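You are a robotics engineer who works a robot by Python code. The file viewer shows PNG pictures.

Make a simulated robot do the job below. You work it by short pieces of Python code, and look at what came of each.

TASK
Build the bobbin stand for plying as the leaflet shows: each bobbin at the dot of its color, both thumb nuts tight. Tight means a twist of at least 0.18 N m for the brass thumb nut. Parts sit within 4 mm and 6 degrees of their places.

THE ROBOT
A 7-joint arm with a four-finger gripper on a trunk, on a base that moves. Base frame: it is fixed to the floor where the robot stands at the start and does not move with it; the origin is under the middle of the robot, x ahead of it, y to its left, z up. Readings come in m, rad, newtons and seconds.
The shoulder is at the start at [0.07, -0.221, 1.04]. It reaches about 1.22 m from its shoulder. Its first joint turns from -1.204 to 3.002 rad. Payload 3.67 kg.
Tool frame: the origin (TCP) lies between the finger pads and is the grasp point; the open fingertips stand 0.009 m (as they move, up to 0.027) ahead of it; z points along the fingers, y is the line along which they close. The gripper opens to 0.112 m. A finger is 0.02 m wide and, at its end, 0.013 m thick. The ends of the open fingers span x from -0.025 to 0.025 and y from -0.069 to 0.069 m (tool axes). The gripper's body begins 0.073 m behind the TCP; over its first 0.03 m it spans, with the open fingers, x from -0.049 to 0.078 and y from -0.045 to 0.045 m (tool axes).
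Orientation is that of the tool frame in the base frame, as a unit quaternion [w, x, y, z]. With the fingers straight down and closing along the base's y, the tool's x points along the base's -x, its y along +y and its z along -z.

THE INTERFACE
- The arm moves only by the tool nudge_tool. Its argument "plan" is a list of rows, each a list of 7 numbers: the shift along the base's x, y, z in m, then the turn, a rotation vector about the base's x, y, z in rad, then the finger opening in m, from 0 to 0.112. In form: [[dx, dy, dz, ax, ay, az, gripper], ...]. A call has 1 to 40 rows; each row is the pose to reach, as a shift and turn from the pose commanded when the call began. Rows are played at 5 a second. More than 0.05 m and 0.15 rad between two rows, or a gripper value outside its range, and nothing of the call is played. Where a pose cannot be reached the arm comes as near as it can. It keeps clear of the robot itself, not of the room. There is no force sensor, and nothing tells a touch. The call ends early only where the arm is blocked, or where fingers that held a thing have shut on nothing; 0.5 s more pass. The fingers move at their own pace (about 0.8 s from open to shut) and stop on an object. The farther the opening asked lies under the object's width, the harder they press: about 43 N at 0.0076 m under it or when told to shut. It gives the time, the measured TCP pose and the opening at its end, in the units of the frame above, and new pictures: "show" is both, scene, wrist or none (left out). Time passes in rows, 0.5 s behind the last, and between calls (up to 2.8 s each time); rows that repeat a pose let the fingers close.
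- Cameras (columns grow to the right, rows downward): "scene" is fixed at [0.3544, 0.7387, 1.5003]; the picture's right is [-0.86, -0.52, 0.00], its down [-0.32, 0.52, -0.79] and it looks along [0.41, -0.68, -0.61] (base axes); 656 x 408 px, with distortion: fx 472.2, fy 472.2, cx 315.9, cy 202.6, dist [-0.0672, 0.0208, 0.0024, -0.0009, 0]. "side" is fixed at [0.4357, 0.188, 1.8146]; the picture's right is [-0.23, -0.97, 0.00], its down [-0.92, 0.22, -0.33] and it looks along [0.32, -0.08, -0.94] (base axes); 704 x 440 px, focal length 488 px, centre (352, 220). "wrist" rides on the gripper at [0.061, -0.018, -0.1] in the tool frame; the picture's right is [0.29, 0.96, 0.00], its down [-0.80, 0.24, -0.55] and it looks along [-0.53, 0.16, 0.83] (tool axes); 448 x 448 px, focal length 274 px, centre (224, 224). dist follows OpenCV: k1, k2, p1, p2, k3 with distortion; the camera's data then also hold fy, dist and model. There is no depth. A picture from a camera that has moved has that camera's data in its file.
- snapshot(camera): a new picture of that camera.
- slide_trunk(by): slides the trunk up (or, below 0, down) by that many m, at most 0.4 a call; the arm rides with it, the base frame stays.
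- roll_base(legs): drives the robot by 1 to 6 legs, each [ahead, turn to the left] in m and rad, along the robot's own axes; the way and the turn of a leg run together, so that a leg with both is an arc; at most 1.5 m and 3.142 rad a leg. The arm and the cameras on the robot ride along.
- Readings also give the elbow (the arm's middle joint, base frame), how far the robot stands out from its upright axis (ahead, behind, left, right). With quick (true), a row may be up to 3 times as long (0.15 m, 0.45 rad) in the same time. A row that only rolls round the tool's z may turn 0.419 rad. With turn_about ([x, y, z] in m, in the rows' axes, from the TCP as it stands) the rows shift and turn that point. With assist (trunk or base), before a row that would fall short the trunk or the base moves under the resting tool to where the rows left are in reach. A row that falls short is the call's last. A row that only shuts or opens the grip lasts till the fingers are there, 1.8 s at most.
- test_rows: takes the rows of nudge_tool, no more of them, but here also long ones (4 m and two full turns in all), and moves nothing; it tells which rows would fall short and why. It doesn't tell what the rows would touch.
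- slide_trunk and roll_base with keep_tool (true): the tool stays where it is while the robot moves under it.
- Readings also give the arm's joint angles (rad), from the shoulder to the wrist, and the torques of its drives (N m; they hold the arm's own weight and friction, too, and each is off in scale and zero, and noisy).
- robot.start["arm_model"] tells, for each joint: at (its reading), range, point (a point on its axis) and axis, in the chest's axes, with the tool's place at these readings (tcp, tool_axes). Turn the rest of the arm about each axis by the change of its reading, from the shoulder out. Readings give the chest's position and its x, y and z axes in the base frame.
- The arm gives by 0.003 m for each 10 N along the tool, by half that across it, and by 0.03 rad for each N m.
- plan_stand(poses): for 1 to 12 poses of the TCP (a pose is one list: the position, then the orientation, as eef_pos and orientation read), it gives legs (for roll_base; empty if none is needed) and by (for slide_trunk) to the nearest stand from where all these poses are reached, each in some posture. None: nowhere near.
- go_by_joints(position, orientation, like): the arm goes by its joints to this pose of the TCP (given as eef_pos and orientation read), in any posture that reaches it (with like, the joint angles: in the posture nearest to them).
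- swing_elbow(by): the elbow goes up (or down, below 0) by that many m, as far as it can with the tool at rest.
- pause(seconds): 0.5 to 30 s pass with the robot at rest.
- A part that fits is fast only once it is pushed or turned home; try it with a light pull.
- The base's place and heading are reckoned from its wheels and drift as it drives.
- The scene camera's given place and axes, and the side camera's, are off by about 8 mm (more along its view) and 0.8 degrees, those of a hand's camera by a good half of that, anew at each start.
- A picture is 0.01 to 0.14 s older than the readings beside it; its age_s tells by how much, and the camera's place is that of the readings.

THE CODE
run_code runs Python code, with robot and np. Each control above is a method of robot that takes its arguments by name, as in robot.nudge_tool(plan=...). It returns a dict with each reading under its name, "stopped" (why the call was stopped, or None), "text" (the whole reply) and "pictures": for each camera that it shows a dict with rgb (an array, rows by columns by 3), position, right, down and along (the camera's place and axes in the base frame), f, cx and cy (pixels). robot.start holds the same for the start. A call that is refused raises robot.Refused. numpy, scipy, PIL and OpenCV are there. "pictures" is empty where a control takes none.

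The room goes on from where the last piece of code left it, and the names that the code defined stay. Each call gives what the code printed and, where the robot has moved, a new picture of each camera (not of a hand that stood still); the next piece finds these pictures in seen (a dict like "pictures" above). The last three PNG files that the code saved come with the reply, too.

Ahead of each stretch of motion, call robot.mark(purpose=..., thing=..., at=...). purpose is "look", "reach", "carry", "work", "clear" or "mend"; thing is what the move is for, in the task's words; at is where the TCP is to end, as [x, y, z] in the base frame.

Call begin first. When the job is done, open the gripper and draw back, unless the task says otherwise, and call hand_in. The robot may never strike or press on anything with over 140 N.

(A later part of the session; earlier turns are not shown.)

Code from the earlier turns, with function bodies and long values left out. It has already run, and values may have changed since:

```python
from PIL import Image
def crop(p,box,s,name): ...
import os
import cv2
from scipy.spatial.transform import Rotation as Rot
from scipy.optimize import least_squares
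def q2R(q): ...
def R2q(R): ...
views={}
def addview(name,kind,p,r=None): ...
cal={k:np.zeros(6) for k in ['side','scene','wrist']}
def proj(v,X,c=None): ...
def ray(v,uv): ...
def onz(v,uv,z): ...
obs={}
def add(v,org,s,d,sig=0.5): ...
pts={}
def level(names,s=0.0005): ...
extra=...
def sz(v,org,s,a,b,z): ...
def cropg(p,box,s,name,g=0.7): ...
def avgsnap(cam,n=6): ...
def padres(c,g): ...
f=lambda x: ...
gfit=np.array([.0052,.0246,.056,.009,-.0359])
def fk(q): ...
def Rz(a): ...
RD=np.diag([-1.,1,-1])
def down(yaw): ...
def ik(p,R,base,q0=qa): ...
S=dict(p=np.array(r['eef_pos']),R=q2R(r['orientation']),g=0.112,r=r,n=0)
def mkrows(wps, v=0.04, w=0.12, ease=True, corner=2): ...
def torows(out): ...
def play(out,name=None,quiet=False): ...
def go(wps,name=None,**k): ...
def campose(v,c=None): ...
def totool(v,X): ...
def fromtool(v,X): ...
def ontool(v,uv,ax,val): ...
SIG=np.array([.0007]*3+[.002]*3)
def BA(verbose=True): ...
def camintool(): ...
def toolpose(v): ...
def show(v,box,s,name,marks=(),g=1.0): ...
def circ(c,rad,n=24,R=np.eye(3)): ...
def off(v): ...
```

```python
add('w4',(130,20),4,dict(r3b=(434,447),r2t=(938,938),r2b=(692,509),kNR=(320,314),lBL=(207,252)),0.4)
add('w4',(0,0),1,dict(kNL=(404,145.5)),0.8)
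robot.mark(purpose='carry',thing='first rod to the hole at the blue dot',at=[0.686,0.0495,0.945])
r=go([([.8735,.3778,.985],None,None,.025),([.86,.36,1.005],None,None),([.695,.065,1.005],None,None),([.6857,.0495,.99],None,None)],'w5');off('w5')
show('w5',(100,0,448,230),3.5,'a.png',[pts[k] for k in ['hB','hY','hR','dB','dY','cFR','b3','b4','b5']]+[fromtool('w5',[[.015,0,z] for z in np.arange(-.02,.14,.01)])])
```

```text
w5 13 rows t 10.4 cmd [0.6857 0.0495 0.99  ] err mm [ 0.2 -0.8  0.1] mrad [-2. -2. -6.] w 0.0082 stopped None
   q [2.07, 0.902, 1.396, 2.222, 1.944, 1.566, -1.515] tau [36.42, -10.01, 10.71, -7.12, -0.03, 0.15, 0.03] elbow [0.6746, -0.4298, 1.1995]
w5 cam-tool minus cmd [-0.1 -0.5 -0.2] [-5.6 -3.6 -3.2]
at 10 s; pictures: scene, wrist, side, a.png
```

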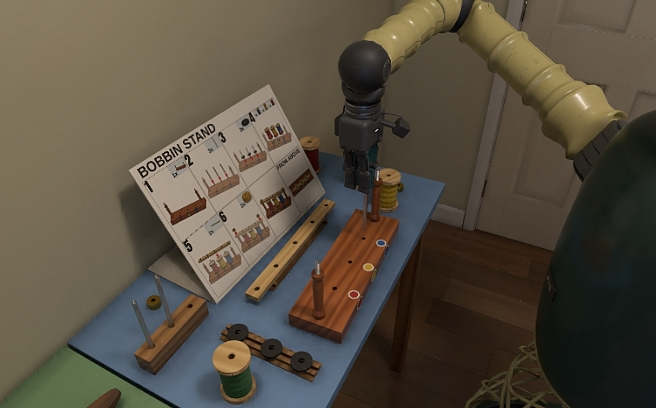

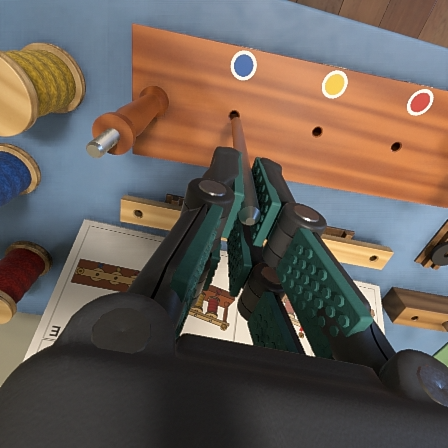

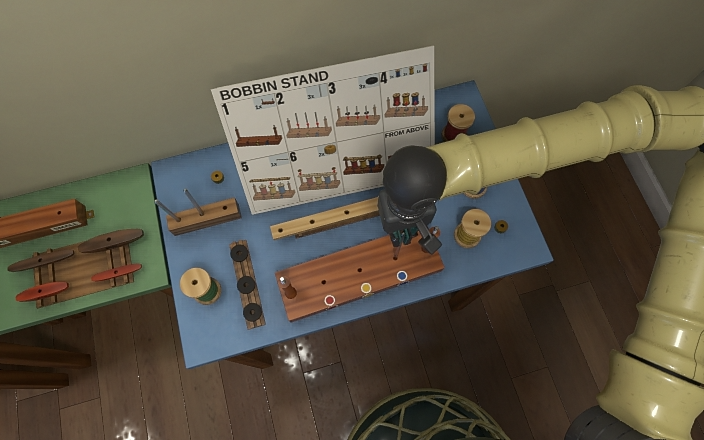

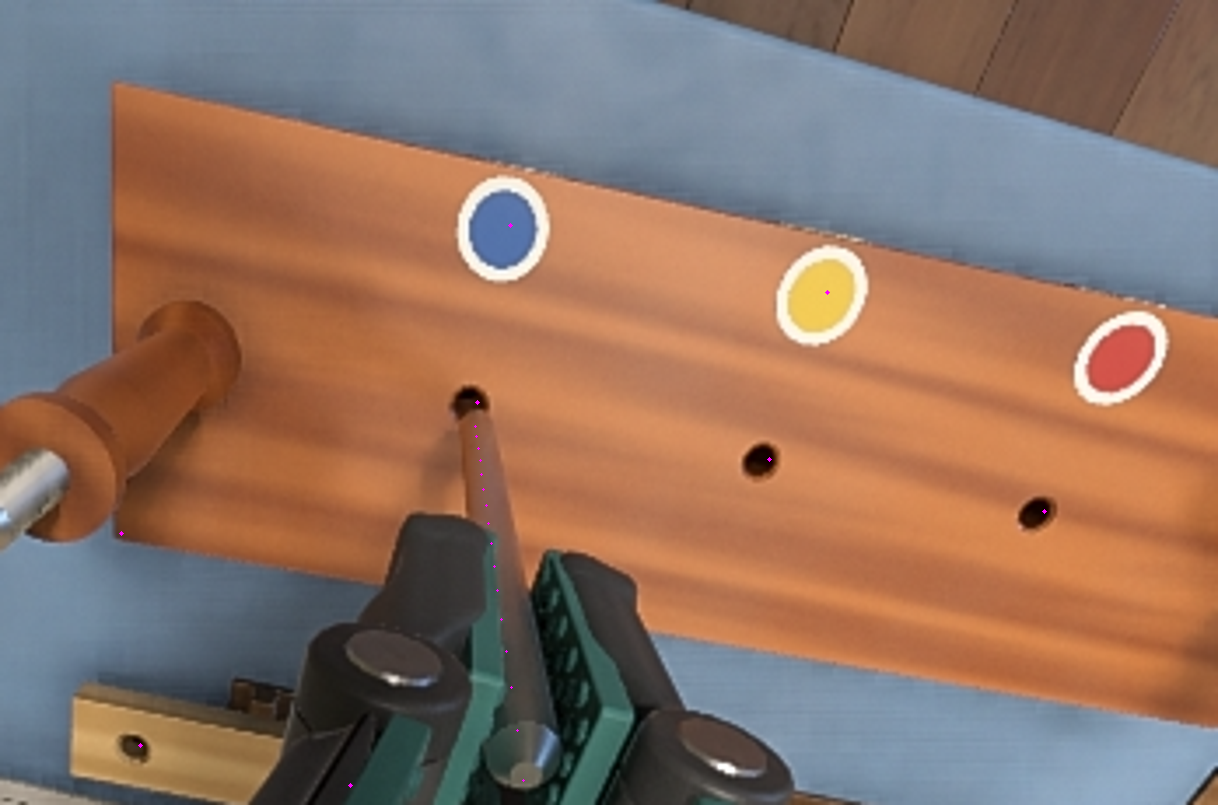

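```python
def blob(v,uv,rad=7,dark=True,chan=None):
    a=views[v]['p']['rgb'].astype(float);g=a.mean(2) if chan is None else chan(a)
    c=np.array(uv,float);yy,xx=np.mgrid[:g.shape[0],:g.shape[1]]+.5
    for i in range(4):
        d=np.hypot(xx-c[0],yy-c[1]);bg=np.median(g[(d>rad)&(d<rad+2)]);fg=np.median(g[d<max(1.5,rad*.35)])
        w=np.clip(((g-bg)/(fg-bg)-.2)/.6,0,1)*(d<rad);c=np.array([(w*xx).sum(),(w*yy).sum()])/w.sum()
    return c
for k in ['hY','hR']: obs[('w5',k)]=(blob('w5',proj('w5',pts[k]),8),.3);print(obs[('w5',k)])
add('w5',(100,0),3.5,dict(hB=(470,403),dB=(503.5,229),dY=(822.5,295.5),dR=(1121,358),cFR=(114,537),b5=(134,747)),.4)
add('w5',(0,0),1,dict(b1=(374,258),lBR=(85,219.5),sR=(93.5,151)),.8)
BA(['hB','hY','hR','sL','sR'])
print('hole in tool',totool('w5',pts['hB']))
addview('s5','scene',avgsnap('scene',6)[0]);addview('d5','side',avgsnap('side',3)[0])
show('w5',(215,100,265,170),16,'a.png',[circ(pts['hB'],.0044),fromtool('w5',circ([.015,0,.127],.004))])
ax=fromtool('w5',[[.015,0,z] for z in np.arange(.03,.135,.02)])
show('s5',(345,180,395,250),14,'b.png',[pts['hB'],ax],.6)
show('d5',(375,225,420,275),18,'c.png',[pts['hB'],ax],.6)
```

```text
(array([317.279 , 131.6798]), 0.3)
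(array([396.1887, 146.5668]), 0.3)
cost 82.16152422845201 n 201 wrist [-0.0054 -0.0014 -0.0039  0.0028 -0.0041 -0.0026] [0.0003 0.0003 0.0003 0.0022 0.0023 0.0017]
 d w3 [ 0.2  0.2 -0.  -0.  -0.1 -0. ]
 d w4 [-0.1 -0.2 -0.5  0.6 -1.4 -0. ]
 d w5 [-0.3  0.3 -0.1  0.8  0.1 -0.3]
  big side kFL [-0.2493 -1.2733]
hB [0.6716 0.0484 0.8345] [0.0008 0.0008 0.001 ]
hR [0.6551 0.203  0.8344] [0.0007 0.0007 0.001 ]
hY [0.6637 0.1256 0.8345] [0.0007 0.0007 0.001 ]
sL [0.6478 0.2729 0.9667] [0.001  0.001  0.0014]
sR [ 0.6792 -0.0207  0.9666] [0.001  0.001  0.0014]
hole in tool [ 0.0143 -0.0002  0.1551]
at 10 s; pictures: a.png, b.png, c.png
```

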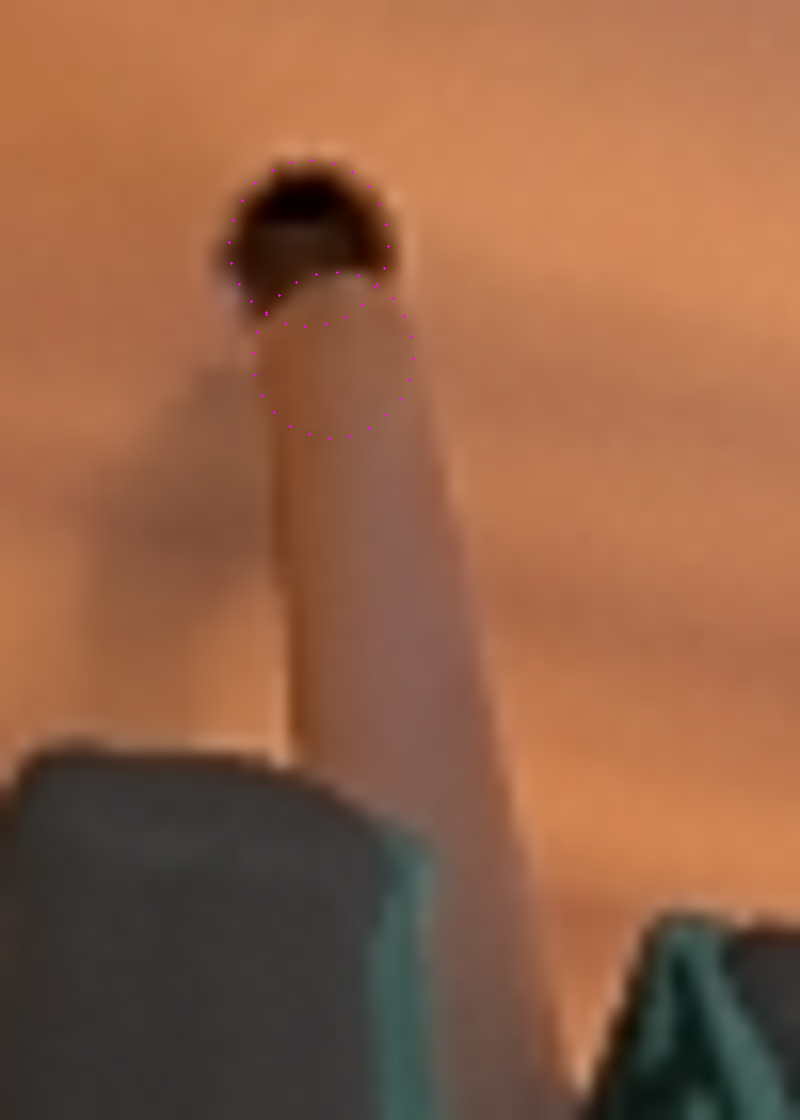

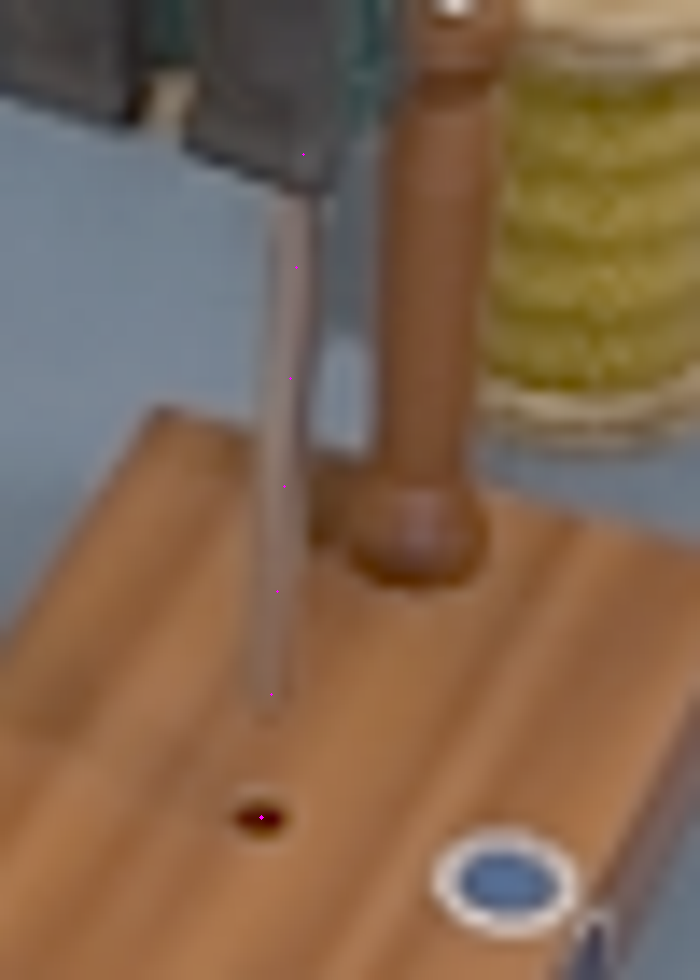

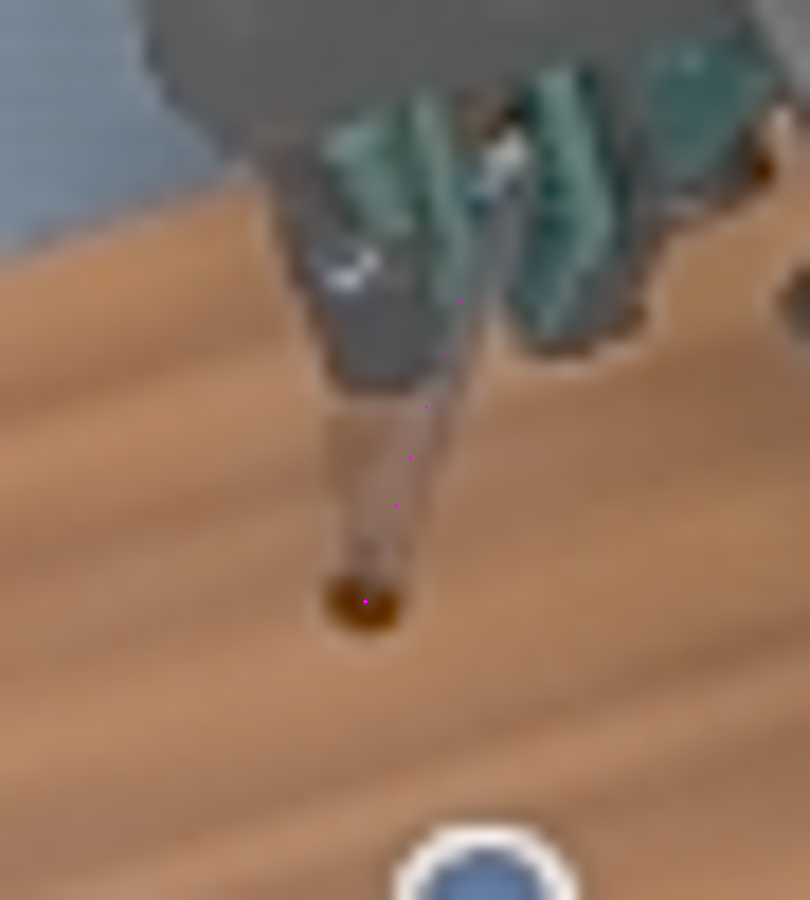

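```python
def force(r,r0):
    q=np.array(r['joint angles']);p,R,Ps,As=fk(q);J=np.cross(As,p-Ps);C=np.array(r['chest axes']).T
    W=1/np.array([1.5,1,.4,.25,.15,.15,.1])
    return C@np.linalg.lstsq(J*W[:,None],-(np.array(r['joint torques'])-np.array(r0['joint torques']))*W,rcond=None)[0]
tip=fromtool('w5',[.0143,0,.136]);d=pts['hB']-tip;print(d)
r0=S['r'];xy=S['p'][:2]+d[:2]
r=go([([*xy,.975],None,None,.015),([*xy,.953],None,None,.006)],'w6');off('w6');print(force(r,r0))
show('w6',(100,0,448,240),3.5,'a.png',[pts[k] for k in ['hB','hY','hR','dB','dY','cFR','b5']]+[fromtool('w6',[.015,0,-.0175])])
```

```text
[ 0.     -0.0003 -0.0191]
w6 6 rows t 12.2 cmd [0.6857 0.0492 0.953 ] err mm [-0.  -1.  -0.1] mrad [ 0. -2. -6.] w 0.0082 stopped None
   q [2.033, 0.909, 1.36, 2.25, 1.885, 1.522, -1.504] tau [38.34, -8.27, 11.95, -6.76, 0.34, -0.22, -0.03] elbow [0.6813, -0.4339, 1.1862]
w6 cam-tool minus cmd [-0.1 -1.5  1.3] [-0.  -2.9  0.1]
[ 1.7077 -1.1427 -2.5921]
at 12 s; pictures: scene, wrist, side, a.png
```

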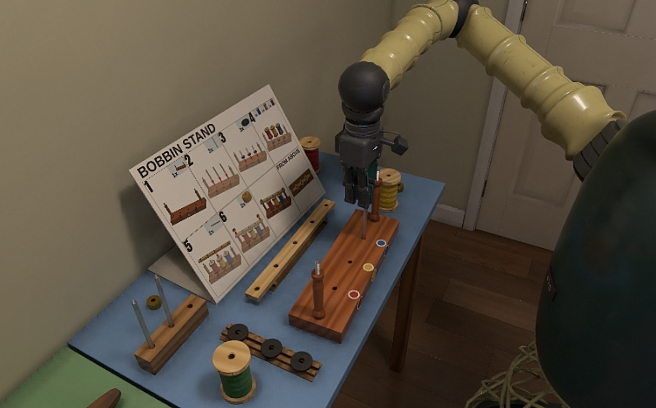

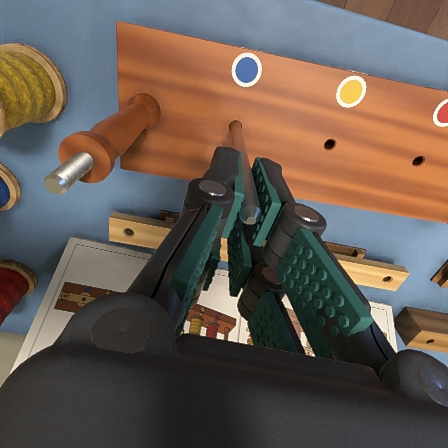

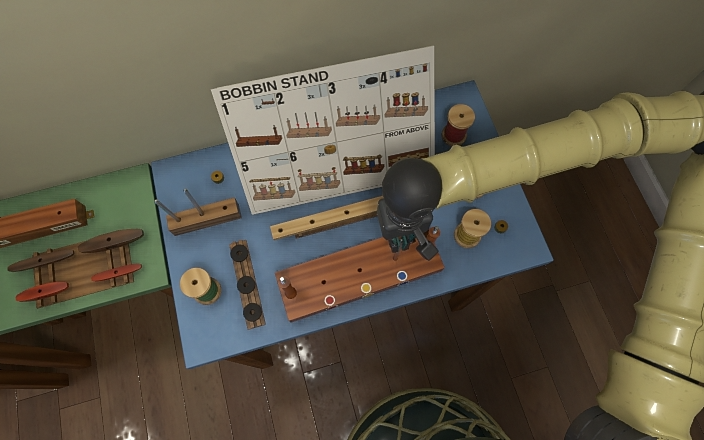

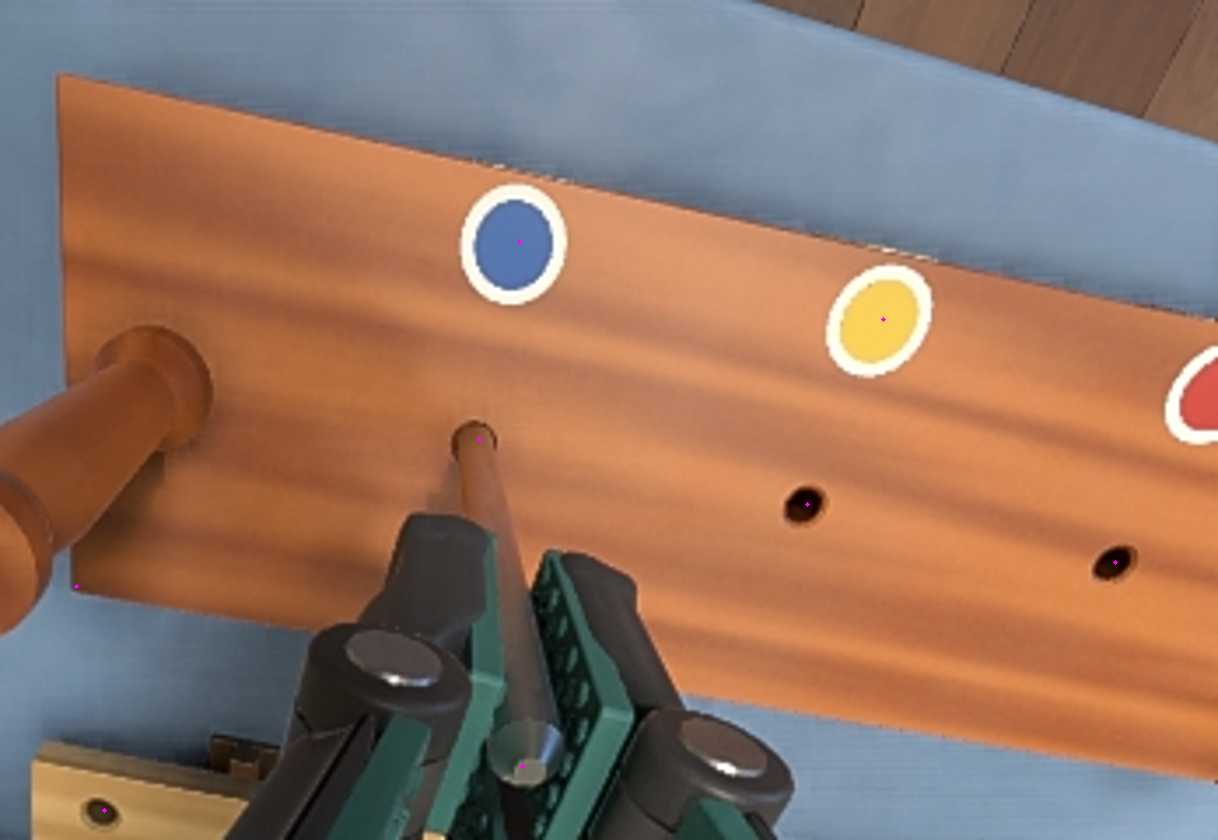

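```python
for k in ['hY','hR']: obs[('w6',k)]=(blob('w6',proj('w6',pts[k]),9),.3)
add('w6',(100,0),3.5,dict(hB=(474,443),dB=(514,244),dY=(879.5,321),cFR=(71,590),b5=(100,812)),.4)
robot.mark(purpose='work',thing='press first rod home',at=[*xy,0.941])
r=go([([*xy,.940],None,None,.004)],'w7');off('w7');print(force(r,r0))
show('w7',(30,0,448,240),3,'a.png',[pts[k] for k in ['hB','hY','hR','dB','dY','cFR','b5','sR']]+[fromtool('w7',[.015,0,-.0175])])
```

```text
w7 5 rows t 13.6 cmd [0.6857 0.0492 0.94  ] err mm [-0.6 -0.6  0.7] mrad [ 2. -0. -6.] w 0.0082 stopped None
   q [2.002, 0.913, 1.367, 2.255, 1.861, 1.515, -1.497] tau [40.19, -6.22, 10.93, -5.36, -0.11, -0.05, 0.11] elbow [0.6826, -0.4294, 1.1785]
w7 cam-tool minus cmd [-1.9 -1.4  1.2] [ 0.8 -1.  -1.5]
[ 2.0045 -0.0576  0.2287]
at 14 s; pictures: scene, wrist, side, a.png
```

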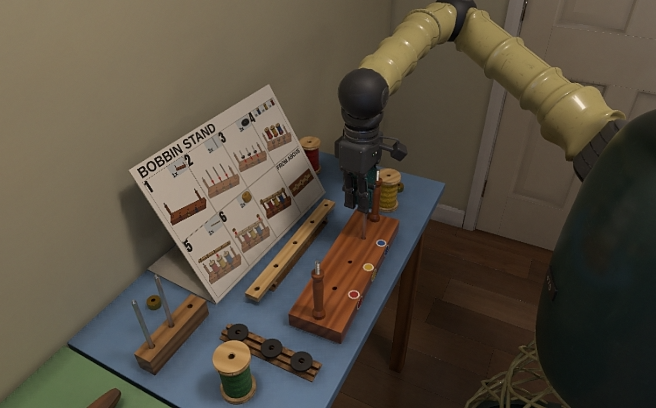

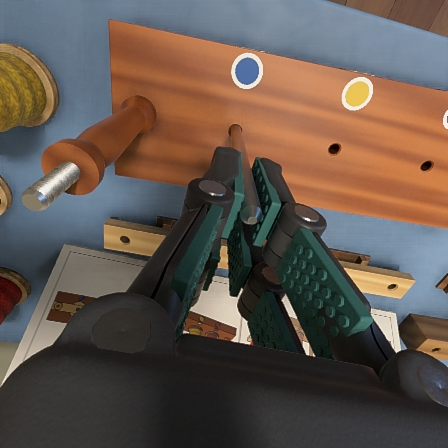

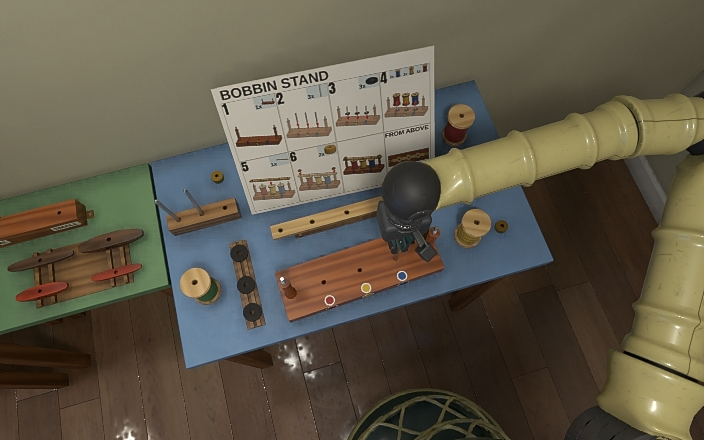

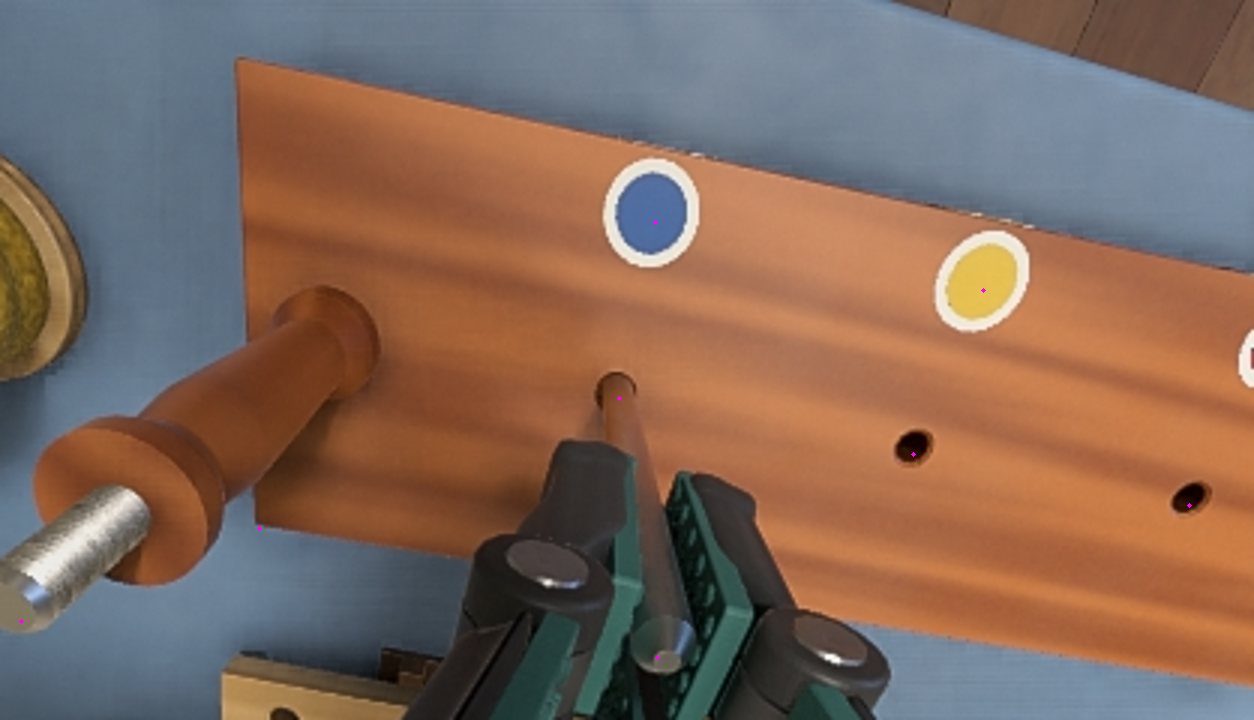

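```python
for k,uv in [('hY',(913,447)),('hR',(1190,498))]: obs[('w7',k)]=(blob('w7',np.array(uv)/3+[30,0],9),.3)
add('w7',(30,0),3,dict(hB=(616,392),dB=(651,213),dY=(982,281),cFR=(255,523),sR=(14,610),cNR=(236,57)),.4)
add('w6',(100,0),3.5,dict(cNR=(57,73)),.4);add('w5',(100,0),3.5,dict(cNR=(112,81)),.4)
obs[('w7','b5')]=(blob('w7',(124.5,239),7),.5)
SIG=np.array([.0009]*3+[.002]*3)
BA(['hB','hY','hR','sL','sR','b5'])
for v in ['w2','w3','w4','w5','w6','w7']: off(v)
print(totool('w6',pts['hB']),totool('w7',pts['hB']))
show('w7',(10,130,130,230),9,'a.png',[circ([*pts['sR'][:2],z],r_) for z,r_ in [(.943,.012),(.943,.004)]])
for v in ['w4','w5','w6','w7']: show(v,(230,195,275,235),8,v+'.png')
Image.fromarray(np.hstack([np.array(Image.open(v+'.png')) for v in ['w4','w5','w6','w7']])).save('b.png')
for v in ['w4','w5','w6','w7']: os.remove(v+'.png')
```

```text
cost 92.03099395131338 n 234 wrist [-0.0054 -0.0013 -0.0039  0.0031 -0.0044 -0.0023] [0.0003 0.0003 0.0003 0.0022 0.0023 0.0017]
 d w5 [-0.5 -0.1  0.2  0.1  0.2  0.8]
 d w6 [-0.8  0.2 -0.6 -0.1  0.3 -0.9]
 d w7 [ 1.1  0.4  0.2  0.9 -0.6 -1. ]
  big side kFL [-0.246  -1.2986]
b5 [ 0.8067 -0.0244  0.8237] [0.0011 0.0008 0.0011]
hB [0.6716 0.0479 0.8344] [0.0007 0.0006 0.0009]
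hR [0.6547 0.2028 0.8344] [0.0006 0.0007 0.0008]
hY [0.6633 0.1253 0.8344] [0.0006 0.0006 0.0009]
sL [0.6476 0.2726 0.9665] [0.0009 0.001  0.0012]
sR [ 0.6793 -0.0212  0.9664] [0.0009 0.0008 0.0011]
w2 cam-tool minus cmd [-0.8 -0.9  0.6] [-1.3  3.   8.4]
w3 cam-tool minus cmd [-0.2  0.1  0.5] [-4.7 -2.9 -1.5]
w4 cam-tool minus cmd [ 0.1 -0.9 -0.4] [-3.3 -3.8 -2.6]
w5 cam-tool minus cmd [-0.6 -0.5  0. ] [-5.5 -3.3 -2.4]
w6 cam-tool minus cmd [-0.9 -1.3  0.7] [-0.1 -2.6 -0.8]
w7 cam-tool minus cmd [-0.8 -1.   1.4] [ 1.7 -1.6 -2.5]
[ 0.0136 -0.      0.1193] [ 0.0136 -0.0005  0.107 ]
at 14 s; pictures: a.png, b.png
```

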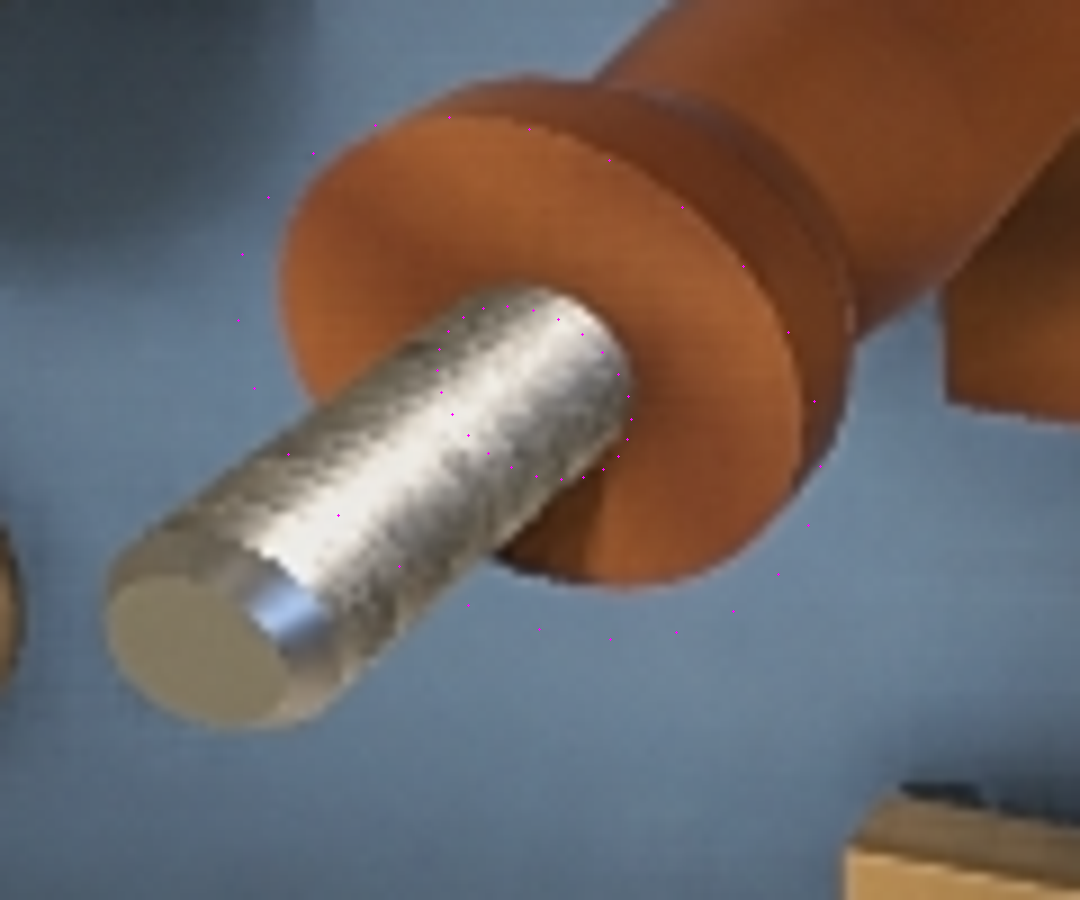

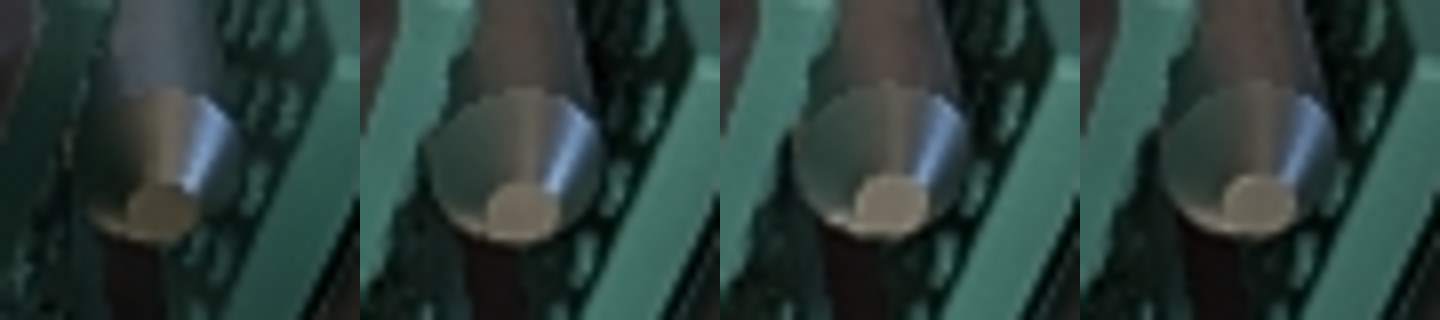

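```python
def dotc(v,k):
    a=views[v]['p']['rgb'].astype(float);g=a.min(2);c0=proj(v,pts[k]);ring=proj(v,circ(pts[k],.0092,48))
    from scipy.ndimage import map_coordinates,gaussian_filter
    if ring.min()<3 or ring.max()>445: return None
    g=gaussian_filter(g,.8);best=None
    def sc(d): return map_coordinates(g,[ring[:,1]+d[1]-.5,ring[:,0]+d[0]-.5],order=1).mean()
    L=[(dx,dy) for dx in np.arange(-7,7.1,1) for dy in np.arange(-7,7.1,1)];d=np.array(max(L,key=sc))
    L=[d+(dx,dy) for dx in np.arange(-1,1.01,.1) for dy in np.arange(-1,1.01,.1)];d=max(L,key=sc)
    return c0+d
def loc(v):
    L=[(pts[k],uv,s,k) for (a,k),(uv,s) in obs.items() if a==v and k in pts]
    f=lambda d:np.r_[np.concatenate([(proj(v,X,np.r_[cal['wrist'],d])-uv)/s for X,uv,s,k in L]),d/SIG]
    s=least_squares(f,np.zeros(6),x_scale=.001);views[v]['d']=s.x
    print(' loc',(s.x*1e3).round(1),{k:(proj(v,X)-uv).round(1).tolist() for X,uv,_,k in L});off(v)
def auto(v,dots=(),holes=()):
    for k in dots:
        c=dotc(v,k)
        if c is not None: obs[(v,k)]=(c,.3)
    for k in holes:
        u=proj(v,pts[k]);rad=np.linalg.norm(proj(v,circ(pts[k],.0065))-u,axis=1).max()
        if u.min()>rad and u.max()<448-rad: obs[(v,k)]=(blob(v,u,rad),.35)
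    loc(v)
r=go([([*xy,.934],None,None,.003)],'w8');print(force(r,r0))
auto('w8',['dB','dY'],['hY','hR']);print(totool('w8',pts['hB']))
show('w8',(230,195,275,235),8,'a.png')
```

```text
w8 2 rows t 14.1 cmd [0.6857 0.0492 0.934 ] err mm [-0.3 -0.2  6. ] mrad [-0.  4. -2.] w 0.0082 stopped None
   q [1.998, 0.911, 1.365, 2.251, 1.861, 1.515, -1.501] tau [32.38, -6.82, 7.29, -4.09, -0.09, -0.16, 0.05] elbow [0.6833, -0.4351, 1.18]
[ 2.0722 -0.695   9.8475]
 loc [-1.   0.5  0.7  0.7  0.6 -1.5] {'dB': [0.1, -0.1], 'dY': [0.1, -0.2], 'hY': [-0.2, 0.3], 'hR': [-0.0, 0.2]}
w8 cam-tool minus cmd [-0.1 -0.7  7. ] [-1.3  3.8 -1.8]
[ 0.0136 -0.0005  0.1067]
at 14 s; pictures: scene, wrist, side, a.png
```

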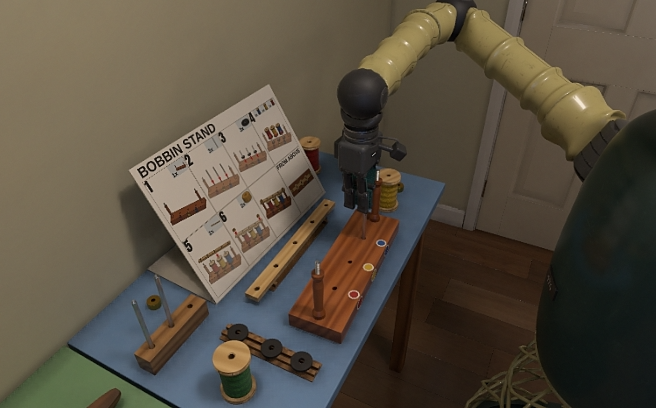

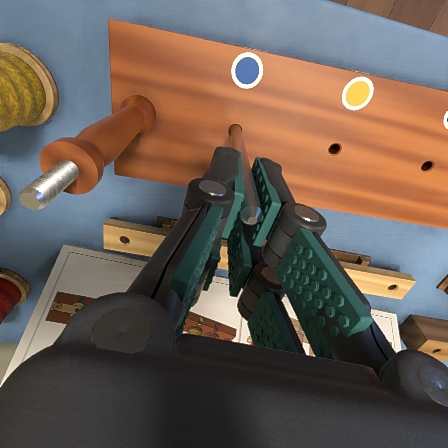

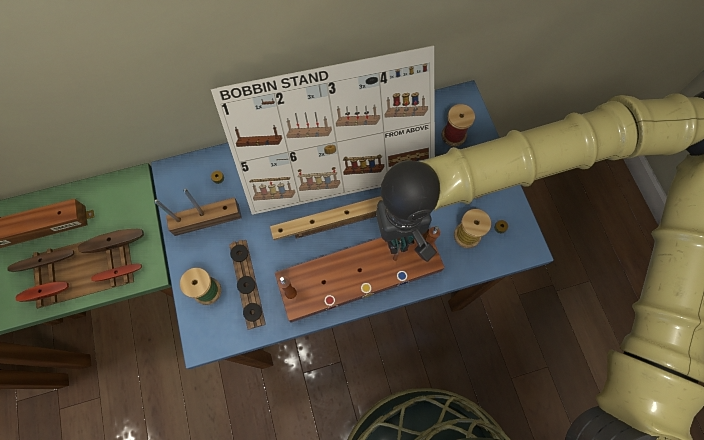

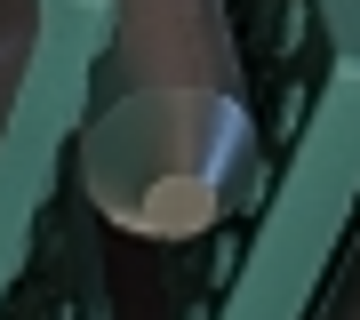

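```python
robot.mark(purpose='work',thing='light pull on first rod',at=[*xy,0.944])
r=go([([*xy,.944],None,None,.005)],'w9');print(force(r,r0))
auto('w9',['dB','dY'],['hY','hR']);print(totool('w9',pts['hB']))
for v in ['w7','w8','w9']: print(blob(v,(124.5,239),7)-proj(v,pts['b5']))
show('w9',(230,195,275,235),8,'a.png')
```

```text
w9 2 rows t 14.8 cmd [0.6857 0.0492 0.944 ] err mm [ 1.   0.4 -0.6] mrad [ 0. -2. -2.] w 0.0082 stopped None
   q [2.007, 0.909, 1.367, 2.251, 1.866, 1.518, -1.501] tau [38.68, -7.73, 12.43, -5.34, -0.12, -0.41, -0.1] elbow [0.6814, -0.432, 1.1819]
[ 2.6318 -1.9022 -1.7368]
 loc [-1.  -0.9  0.  -0.3  0.4 -1.3] {'dB': [0.1, -0.1], 'dY': [-0.0, -0.3], 'hY': [-0.2, 0.3], 'hR': [-0.1, 0.2]}
w9 cam-tool minus cmd [ 0.1 -0.6  1.1] [-2.6 -0.5 -1.7]
[ 0.0144 -0.0005  0.1107]
[0.2863 0.2394]
[0.1749 0.0236]
[0.1787 0.4489]
at 15 s; pictures: scene, wrist, side, a.png
```

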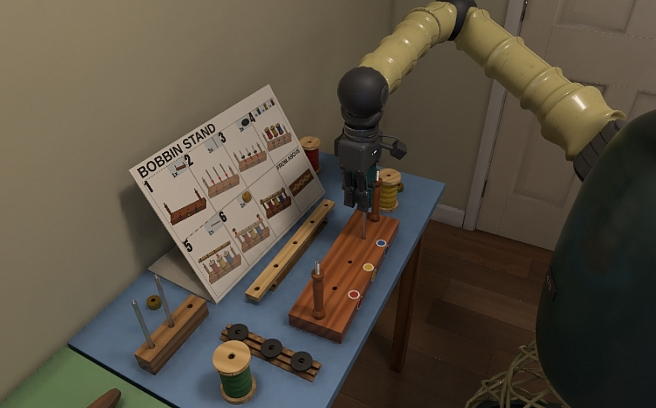

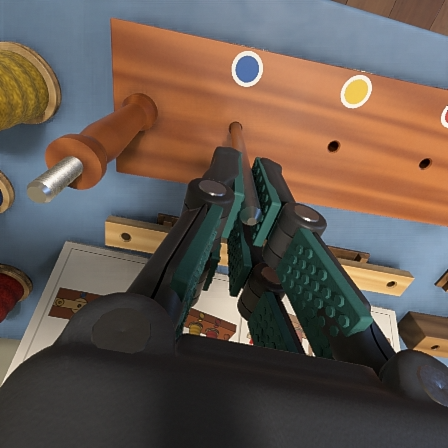

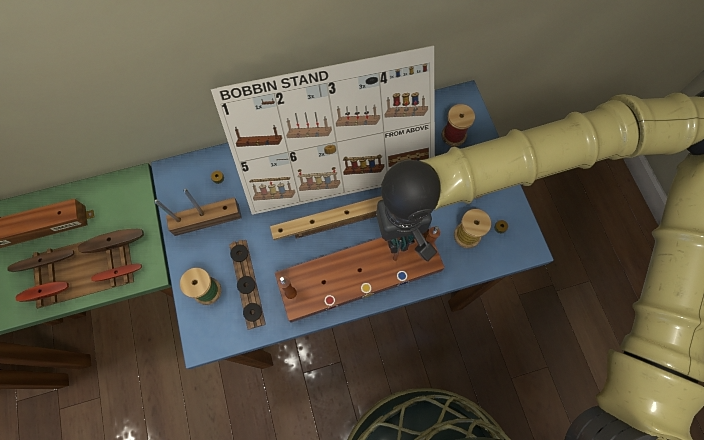

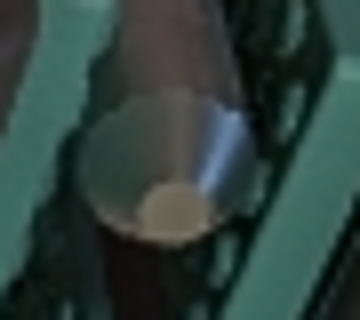

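```python
robot.mark(purpose='work',thing='press first rod home',at=[*xy,0.94])
r=go([([*xy,.928],None,None,.005)],'w10');print(force(r,r0))
views['w10']['d']=np.zeros(6)
auto('w10',['dB','dY'],['hY','hR']);print(totool('w10',pts['hB']))
show('w10',(230,195,275,235),8,'a.png')
show('scene',(280,300,360,350),14,'b.png',[[*pts[k][:2],z] for k in ['cFL','cNL'] for z in [.8344,.802]],.6)
```

```text
w10 5 rows t 16.2 cmd [0.6857 0.0492 0.928 ] err mm [-0.1 -0.2  8.5] mrad [ 2.  6. -4.] w 0.0082 stopped None
   q [1.998, 0.911, 1.358, 2.253, 1.861, 1.508, -1.501] tau [27.45, -7.53, 5.49, -1.2, -0.64, -0.59, -0.1] elbow [0.6832, -0.4326, 1.1779]
[ 3.7947 -2.7511 17.745 ]
 loc [-1.3 -1.4  0.  -0.5  0.6 -1. ] {'dB': [0.1, -0.2], 'dY': [-0.0, -0.2], 'hY': [-0.2, 0.2], 'hR': [-0.0, 0.2]}
w10 cam-tool minus cmd [-1.3 -0.4  9.9] [-1.3  5.7 -3.1]
[ 0.0123 -0.0008  0.1036]
at 16 s; pictures: scene, wrist, side, a.png, b.png
```

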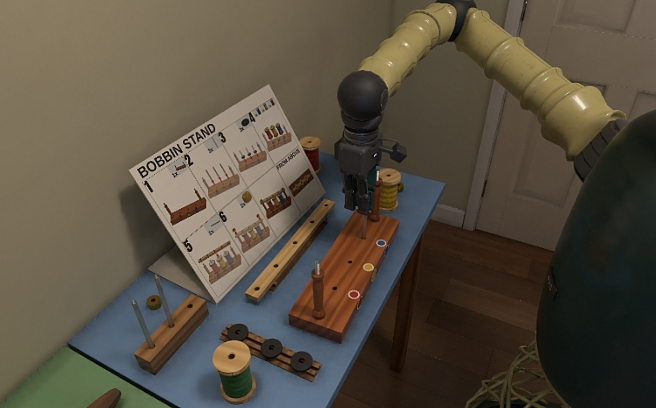

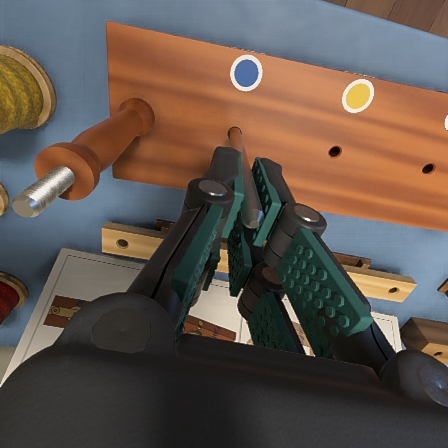

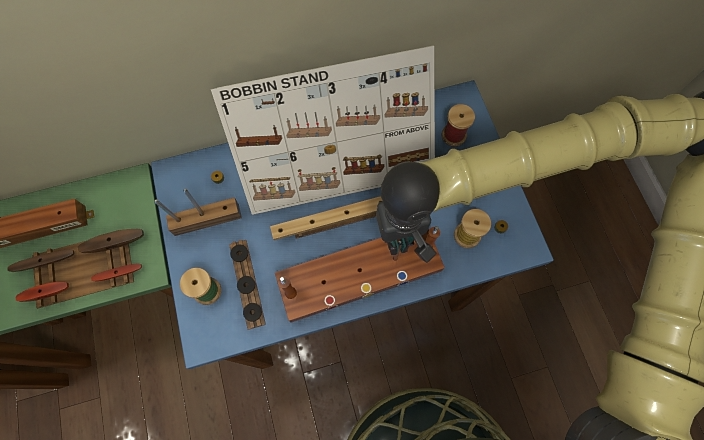

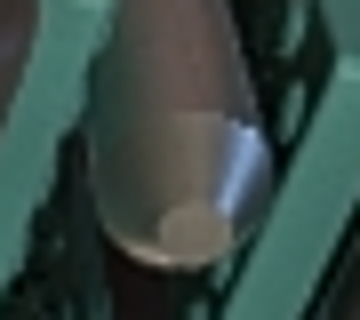

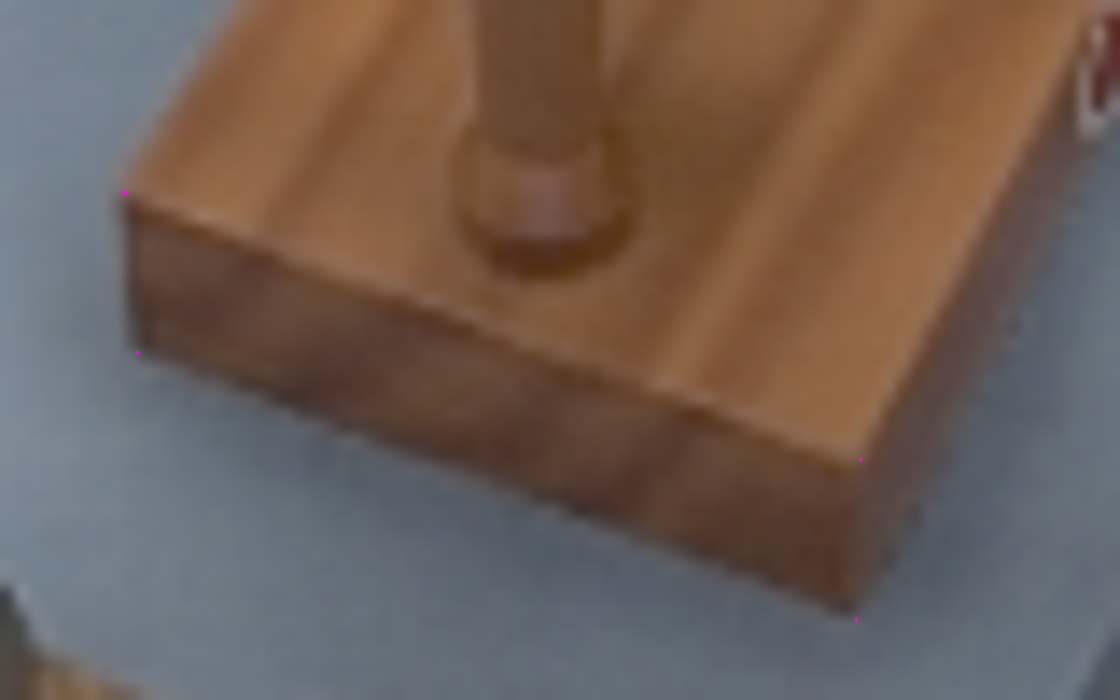

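```python
def Ry(a): return Rot.from_rotvec([0,a,0]).as_matrix()
def Rx(a): return Rot.from_rotvec([a,0,0]).as_matrix()
robot.mark(purpose='clear',thing='first rod',at=[*xy,1.005])
play([[np.r_[xy,.937],S['R'],0.0],[np.r_[xy,.938],S['R'],.03],[np.r_[xy,.94],S['R'],.03]])
def rodgrasp(k):
    t,b=pts[k+'t'],pts[k+'b'];sl=(t[0]-b[0])*.9/(t[2]-b[2]);R=Ry(sl)@RD
    return np.array([t[0],b[1]+.0004,t[2]])-R@[.015,0,-.0175],R
gp,gR=rodgrasp('r2');print(gp)
robot.mark(purpose='reach',thing='second rod',at=list(gp))
r=go([([*xy,1.0],None,None,.03),([xy[0]+.015,xy[1]+.03,1.015],None,None),(gp+[-.005,-.015,.07],gR,None),(gp+[.0015,0,.055],None,None,.03),(gp,None,None,.02)],'w11');off('w11')
print(totool('w11',pts['r2t']))
show('w11',(130,20,400,330),3.5,'a.png',[pts[k] for k in ['r2t','r2b','r3b','r1t']])
```

```text
3 rows t 17.1 cmd [0.6857 0.0492 0.94  ] err mm [ 0.9  0.7 -0.4] mrad [ 2. -2. -8.] w 0.0298 stopped None
   q [2.007, 0.909, 1.358, 2.255, 1.861, 1.51, -1.499] tau [39.17, -7.66, 10.36, -5.49, -0.15, 0.18, -0.08] elbow [0.6832, -0.4309, 1.176]
[0.8748 0.4285 0.9399]
w11 17 rows t 20.9 cmd [0.8748 0.4285 0.9399] err mm [-0.6  2.  -0.5] mrad [-4. -2. -4.] w 0.0298 stopped None
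   q [1.843, 0.122, 1.37, 1.178, 1.908, 1.536, -1.787] tau [60.53, 4.67, 10.51, -5.25, 0.08, 0.26, -0.13] elbow [0.7414, -0.0291, 1.1728]
w11 cam-tool minus cmd [-0.3  0.3  0.5] [-6.8 -2.1 -0.3]
[ 0.0147 -0.0038 -0.017 ]
at 21 s; pictures: scene, wrist, side, a.png
```

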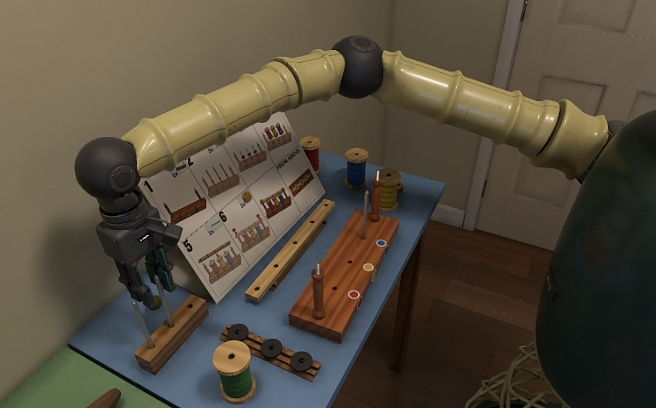

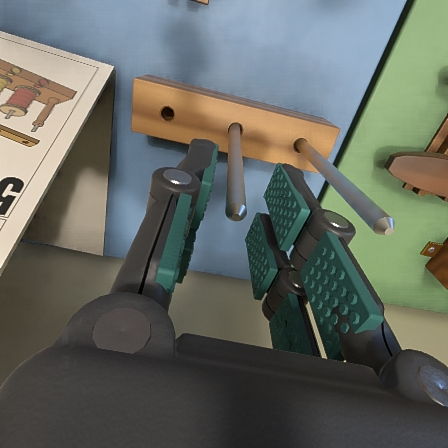

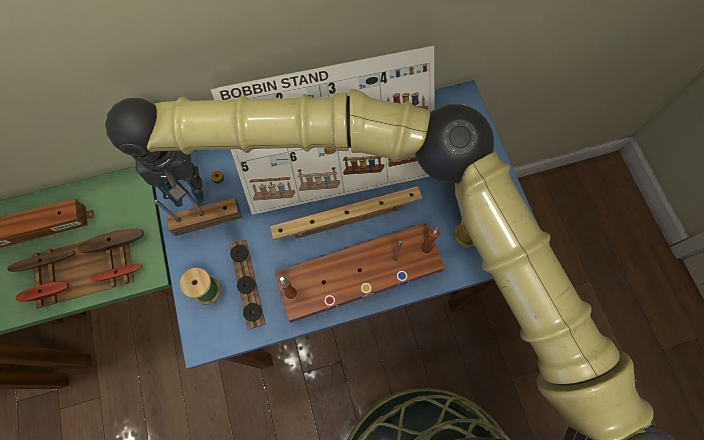

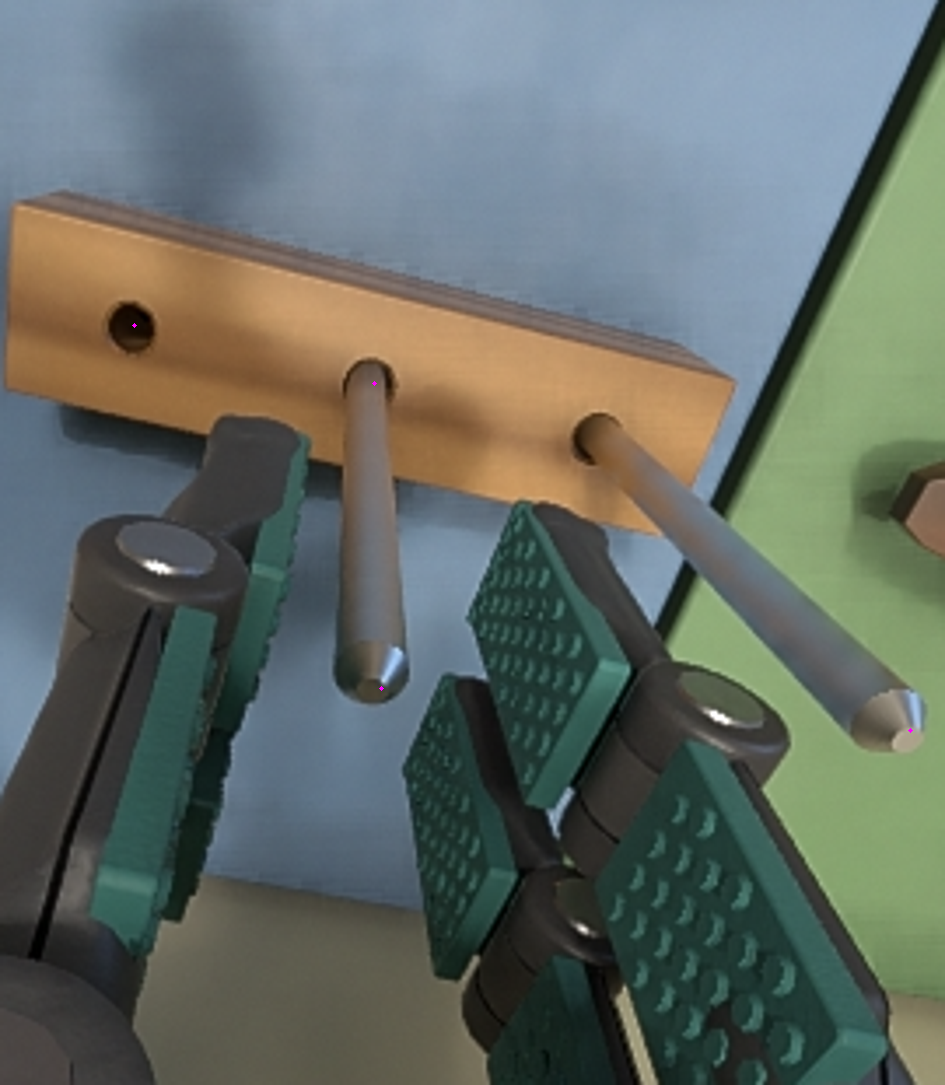

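```python
add('w11',(130,20),3.5,dict(r3b=(131,327),r2b=(370,383),r1b=(598,439),r2t=(374,689),r1t=(906,740),kNR=(13,204),kNL=(737,380)),.4)
def close(g=0.0,name=None): return play([[S['p'],S['R'],g]],name,quiet=True)
def carryrod(h,name,via=None):
    t=pts[h]+[.0145,.001,0];p=S['p'].copy()
    robot.mark(purpose='carry',thing='rod to its hole in the base',at=[t[0],t[1],.941])
    w=[(p+[0,0,.043],None,None,.022),(p+[-.012,-.015,.065],None,None)]+([(via,RD,None)] if via else [])+[([t[0]+.01,t[1]+.012,1.003],RD,None),([t[0],t[1],.987],None,None)]
    return go(w,name)
close()
r=carryrod('hY','w12')
auto('w12',['dB','dY','dR'],['hR']);print(totool('w12',pts['hY']))
show('w12',(215,100,265,170),14,'a.png',[circ(pts['hY'],.0044),fromtool('w12',circ([.0143,0,.130],.004))])
show('w12',(0,0,448,280),3,'b.png',[pts[k] for k in ['sR','sL','b5','b1']]+[[*pts['hB'][:2],.9585]])
```

```text
1 rows t 22.3 cmd [0.8748 0.4285 0.9399] err mm [-0.1  2.  -0.2] mrad [-0.  2. -2.] w 0.0081 stopped None
w12 13 rows t 25.4 cmd [0.6778 0.1263 0.987 ] err mm [-2.1  0.7  1.3] mrad [ 0. -2. -2.] w 0.0081 stopped None
   q [2.046, 0.733, 1.407, 2.15, 1.946, 1.517, -1.433] tau [43.39, -7.26, 11.1, -6.19, -0.17, 0.1, 0.09] elbow [0.7047, -0.3521, 1.2237]
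 loc [-0.7 -0.1 -0.7  0.   0.4 -1.6] {'dB': [0.1, -0.1], 'dY': [0.0, -0.1], 'dR': [-0.2, 0.1], 'hR': [-0.0, 0.1]}
w12 cam-tool minus cmd [-1.5  0.9  1. ] [-3.8 -4.4  1.8]
[ 0.0137 -0.0013  0.1536]
at 25 s; pictures: scene, wrist, side, a.png, b.png
```

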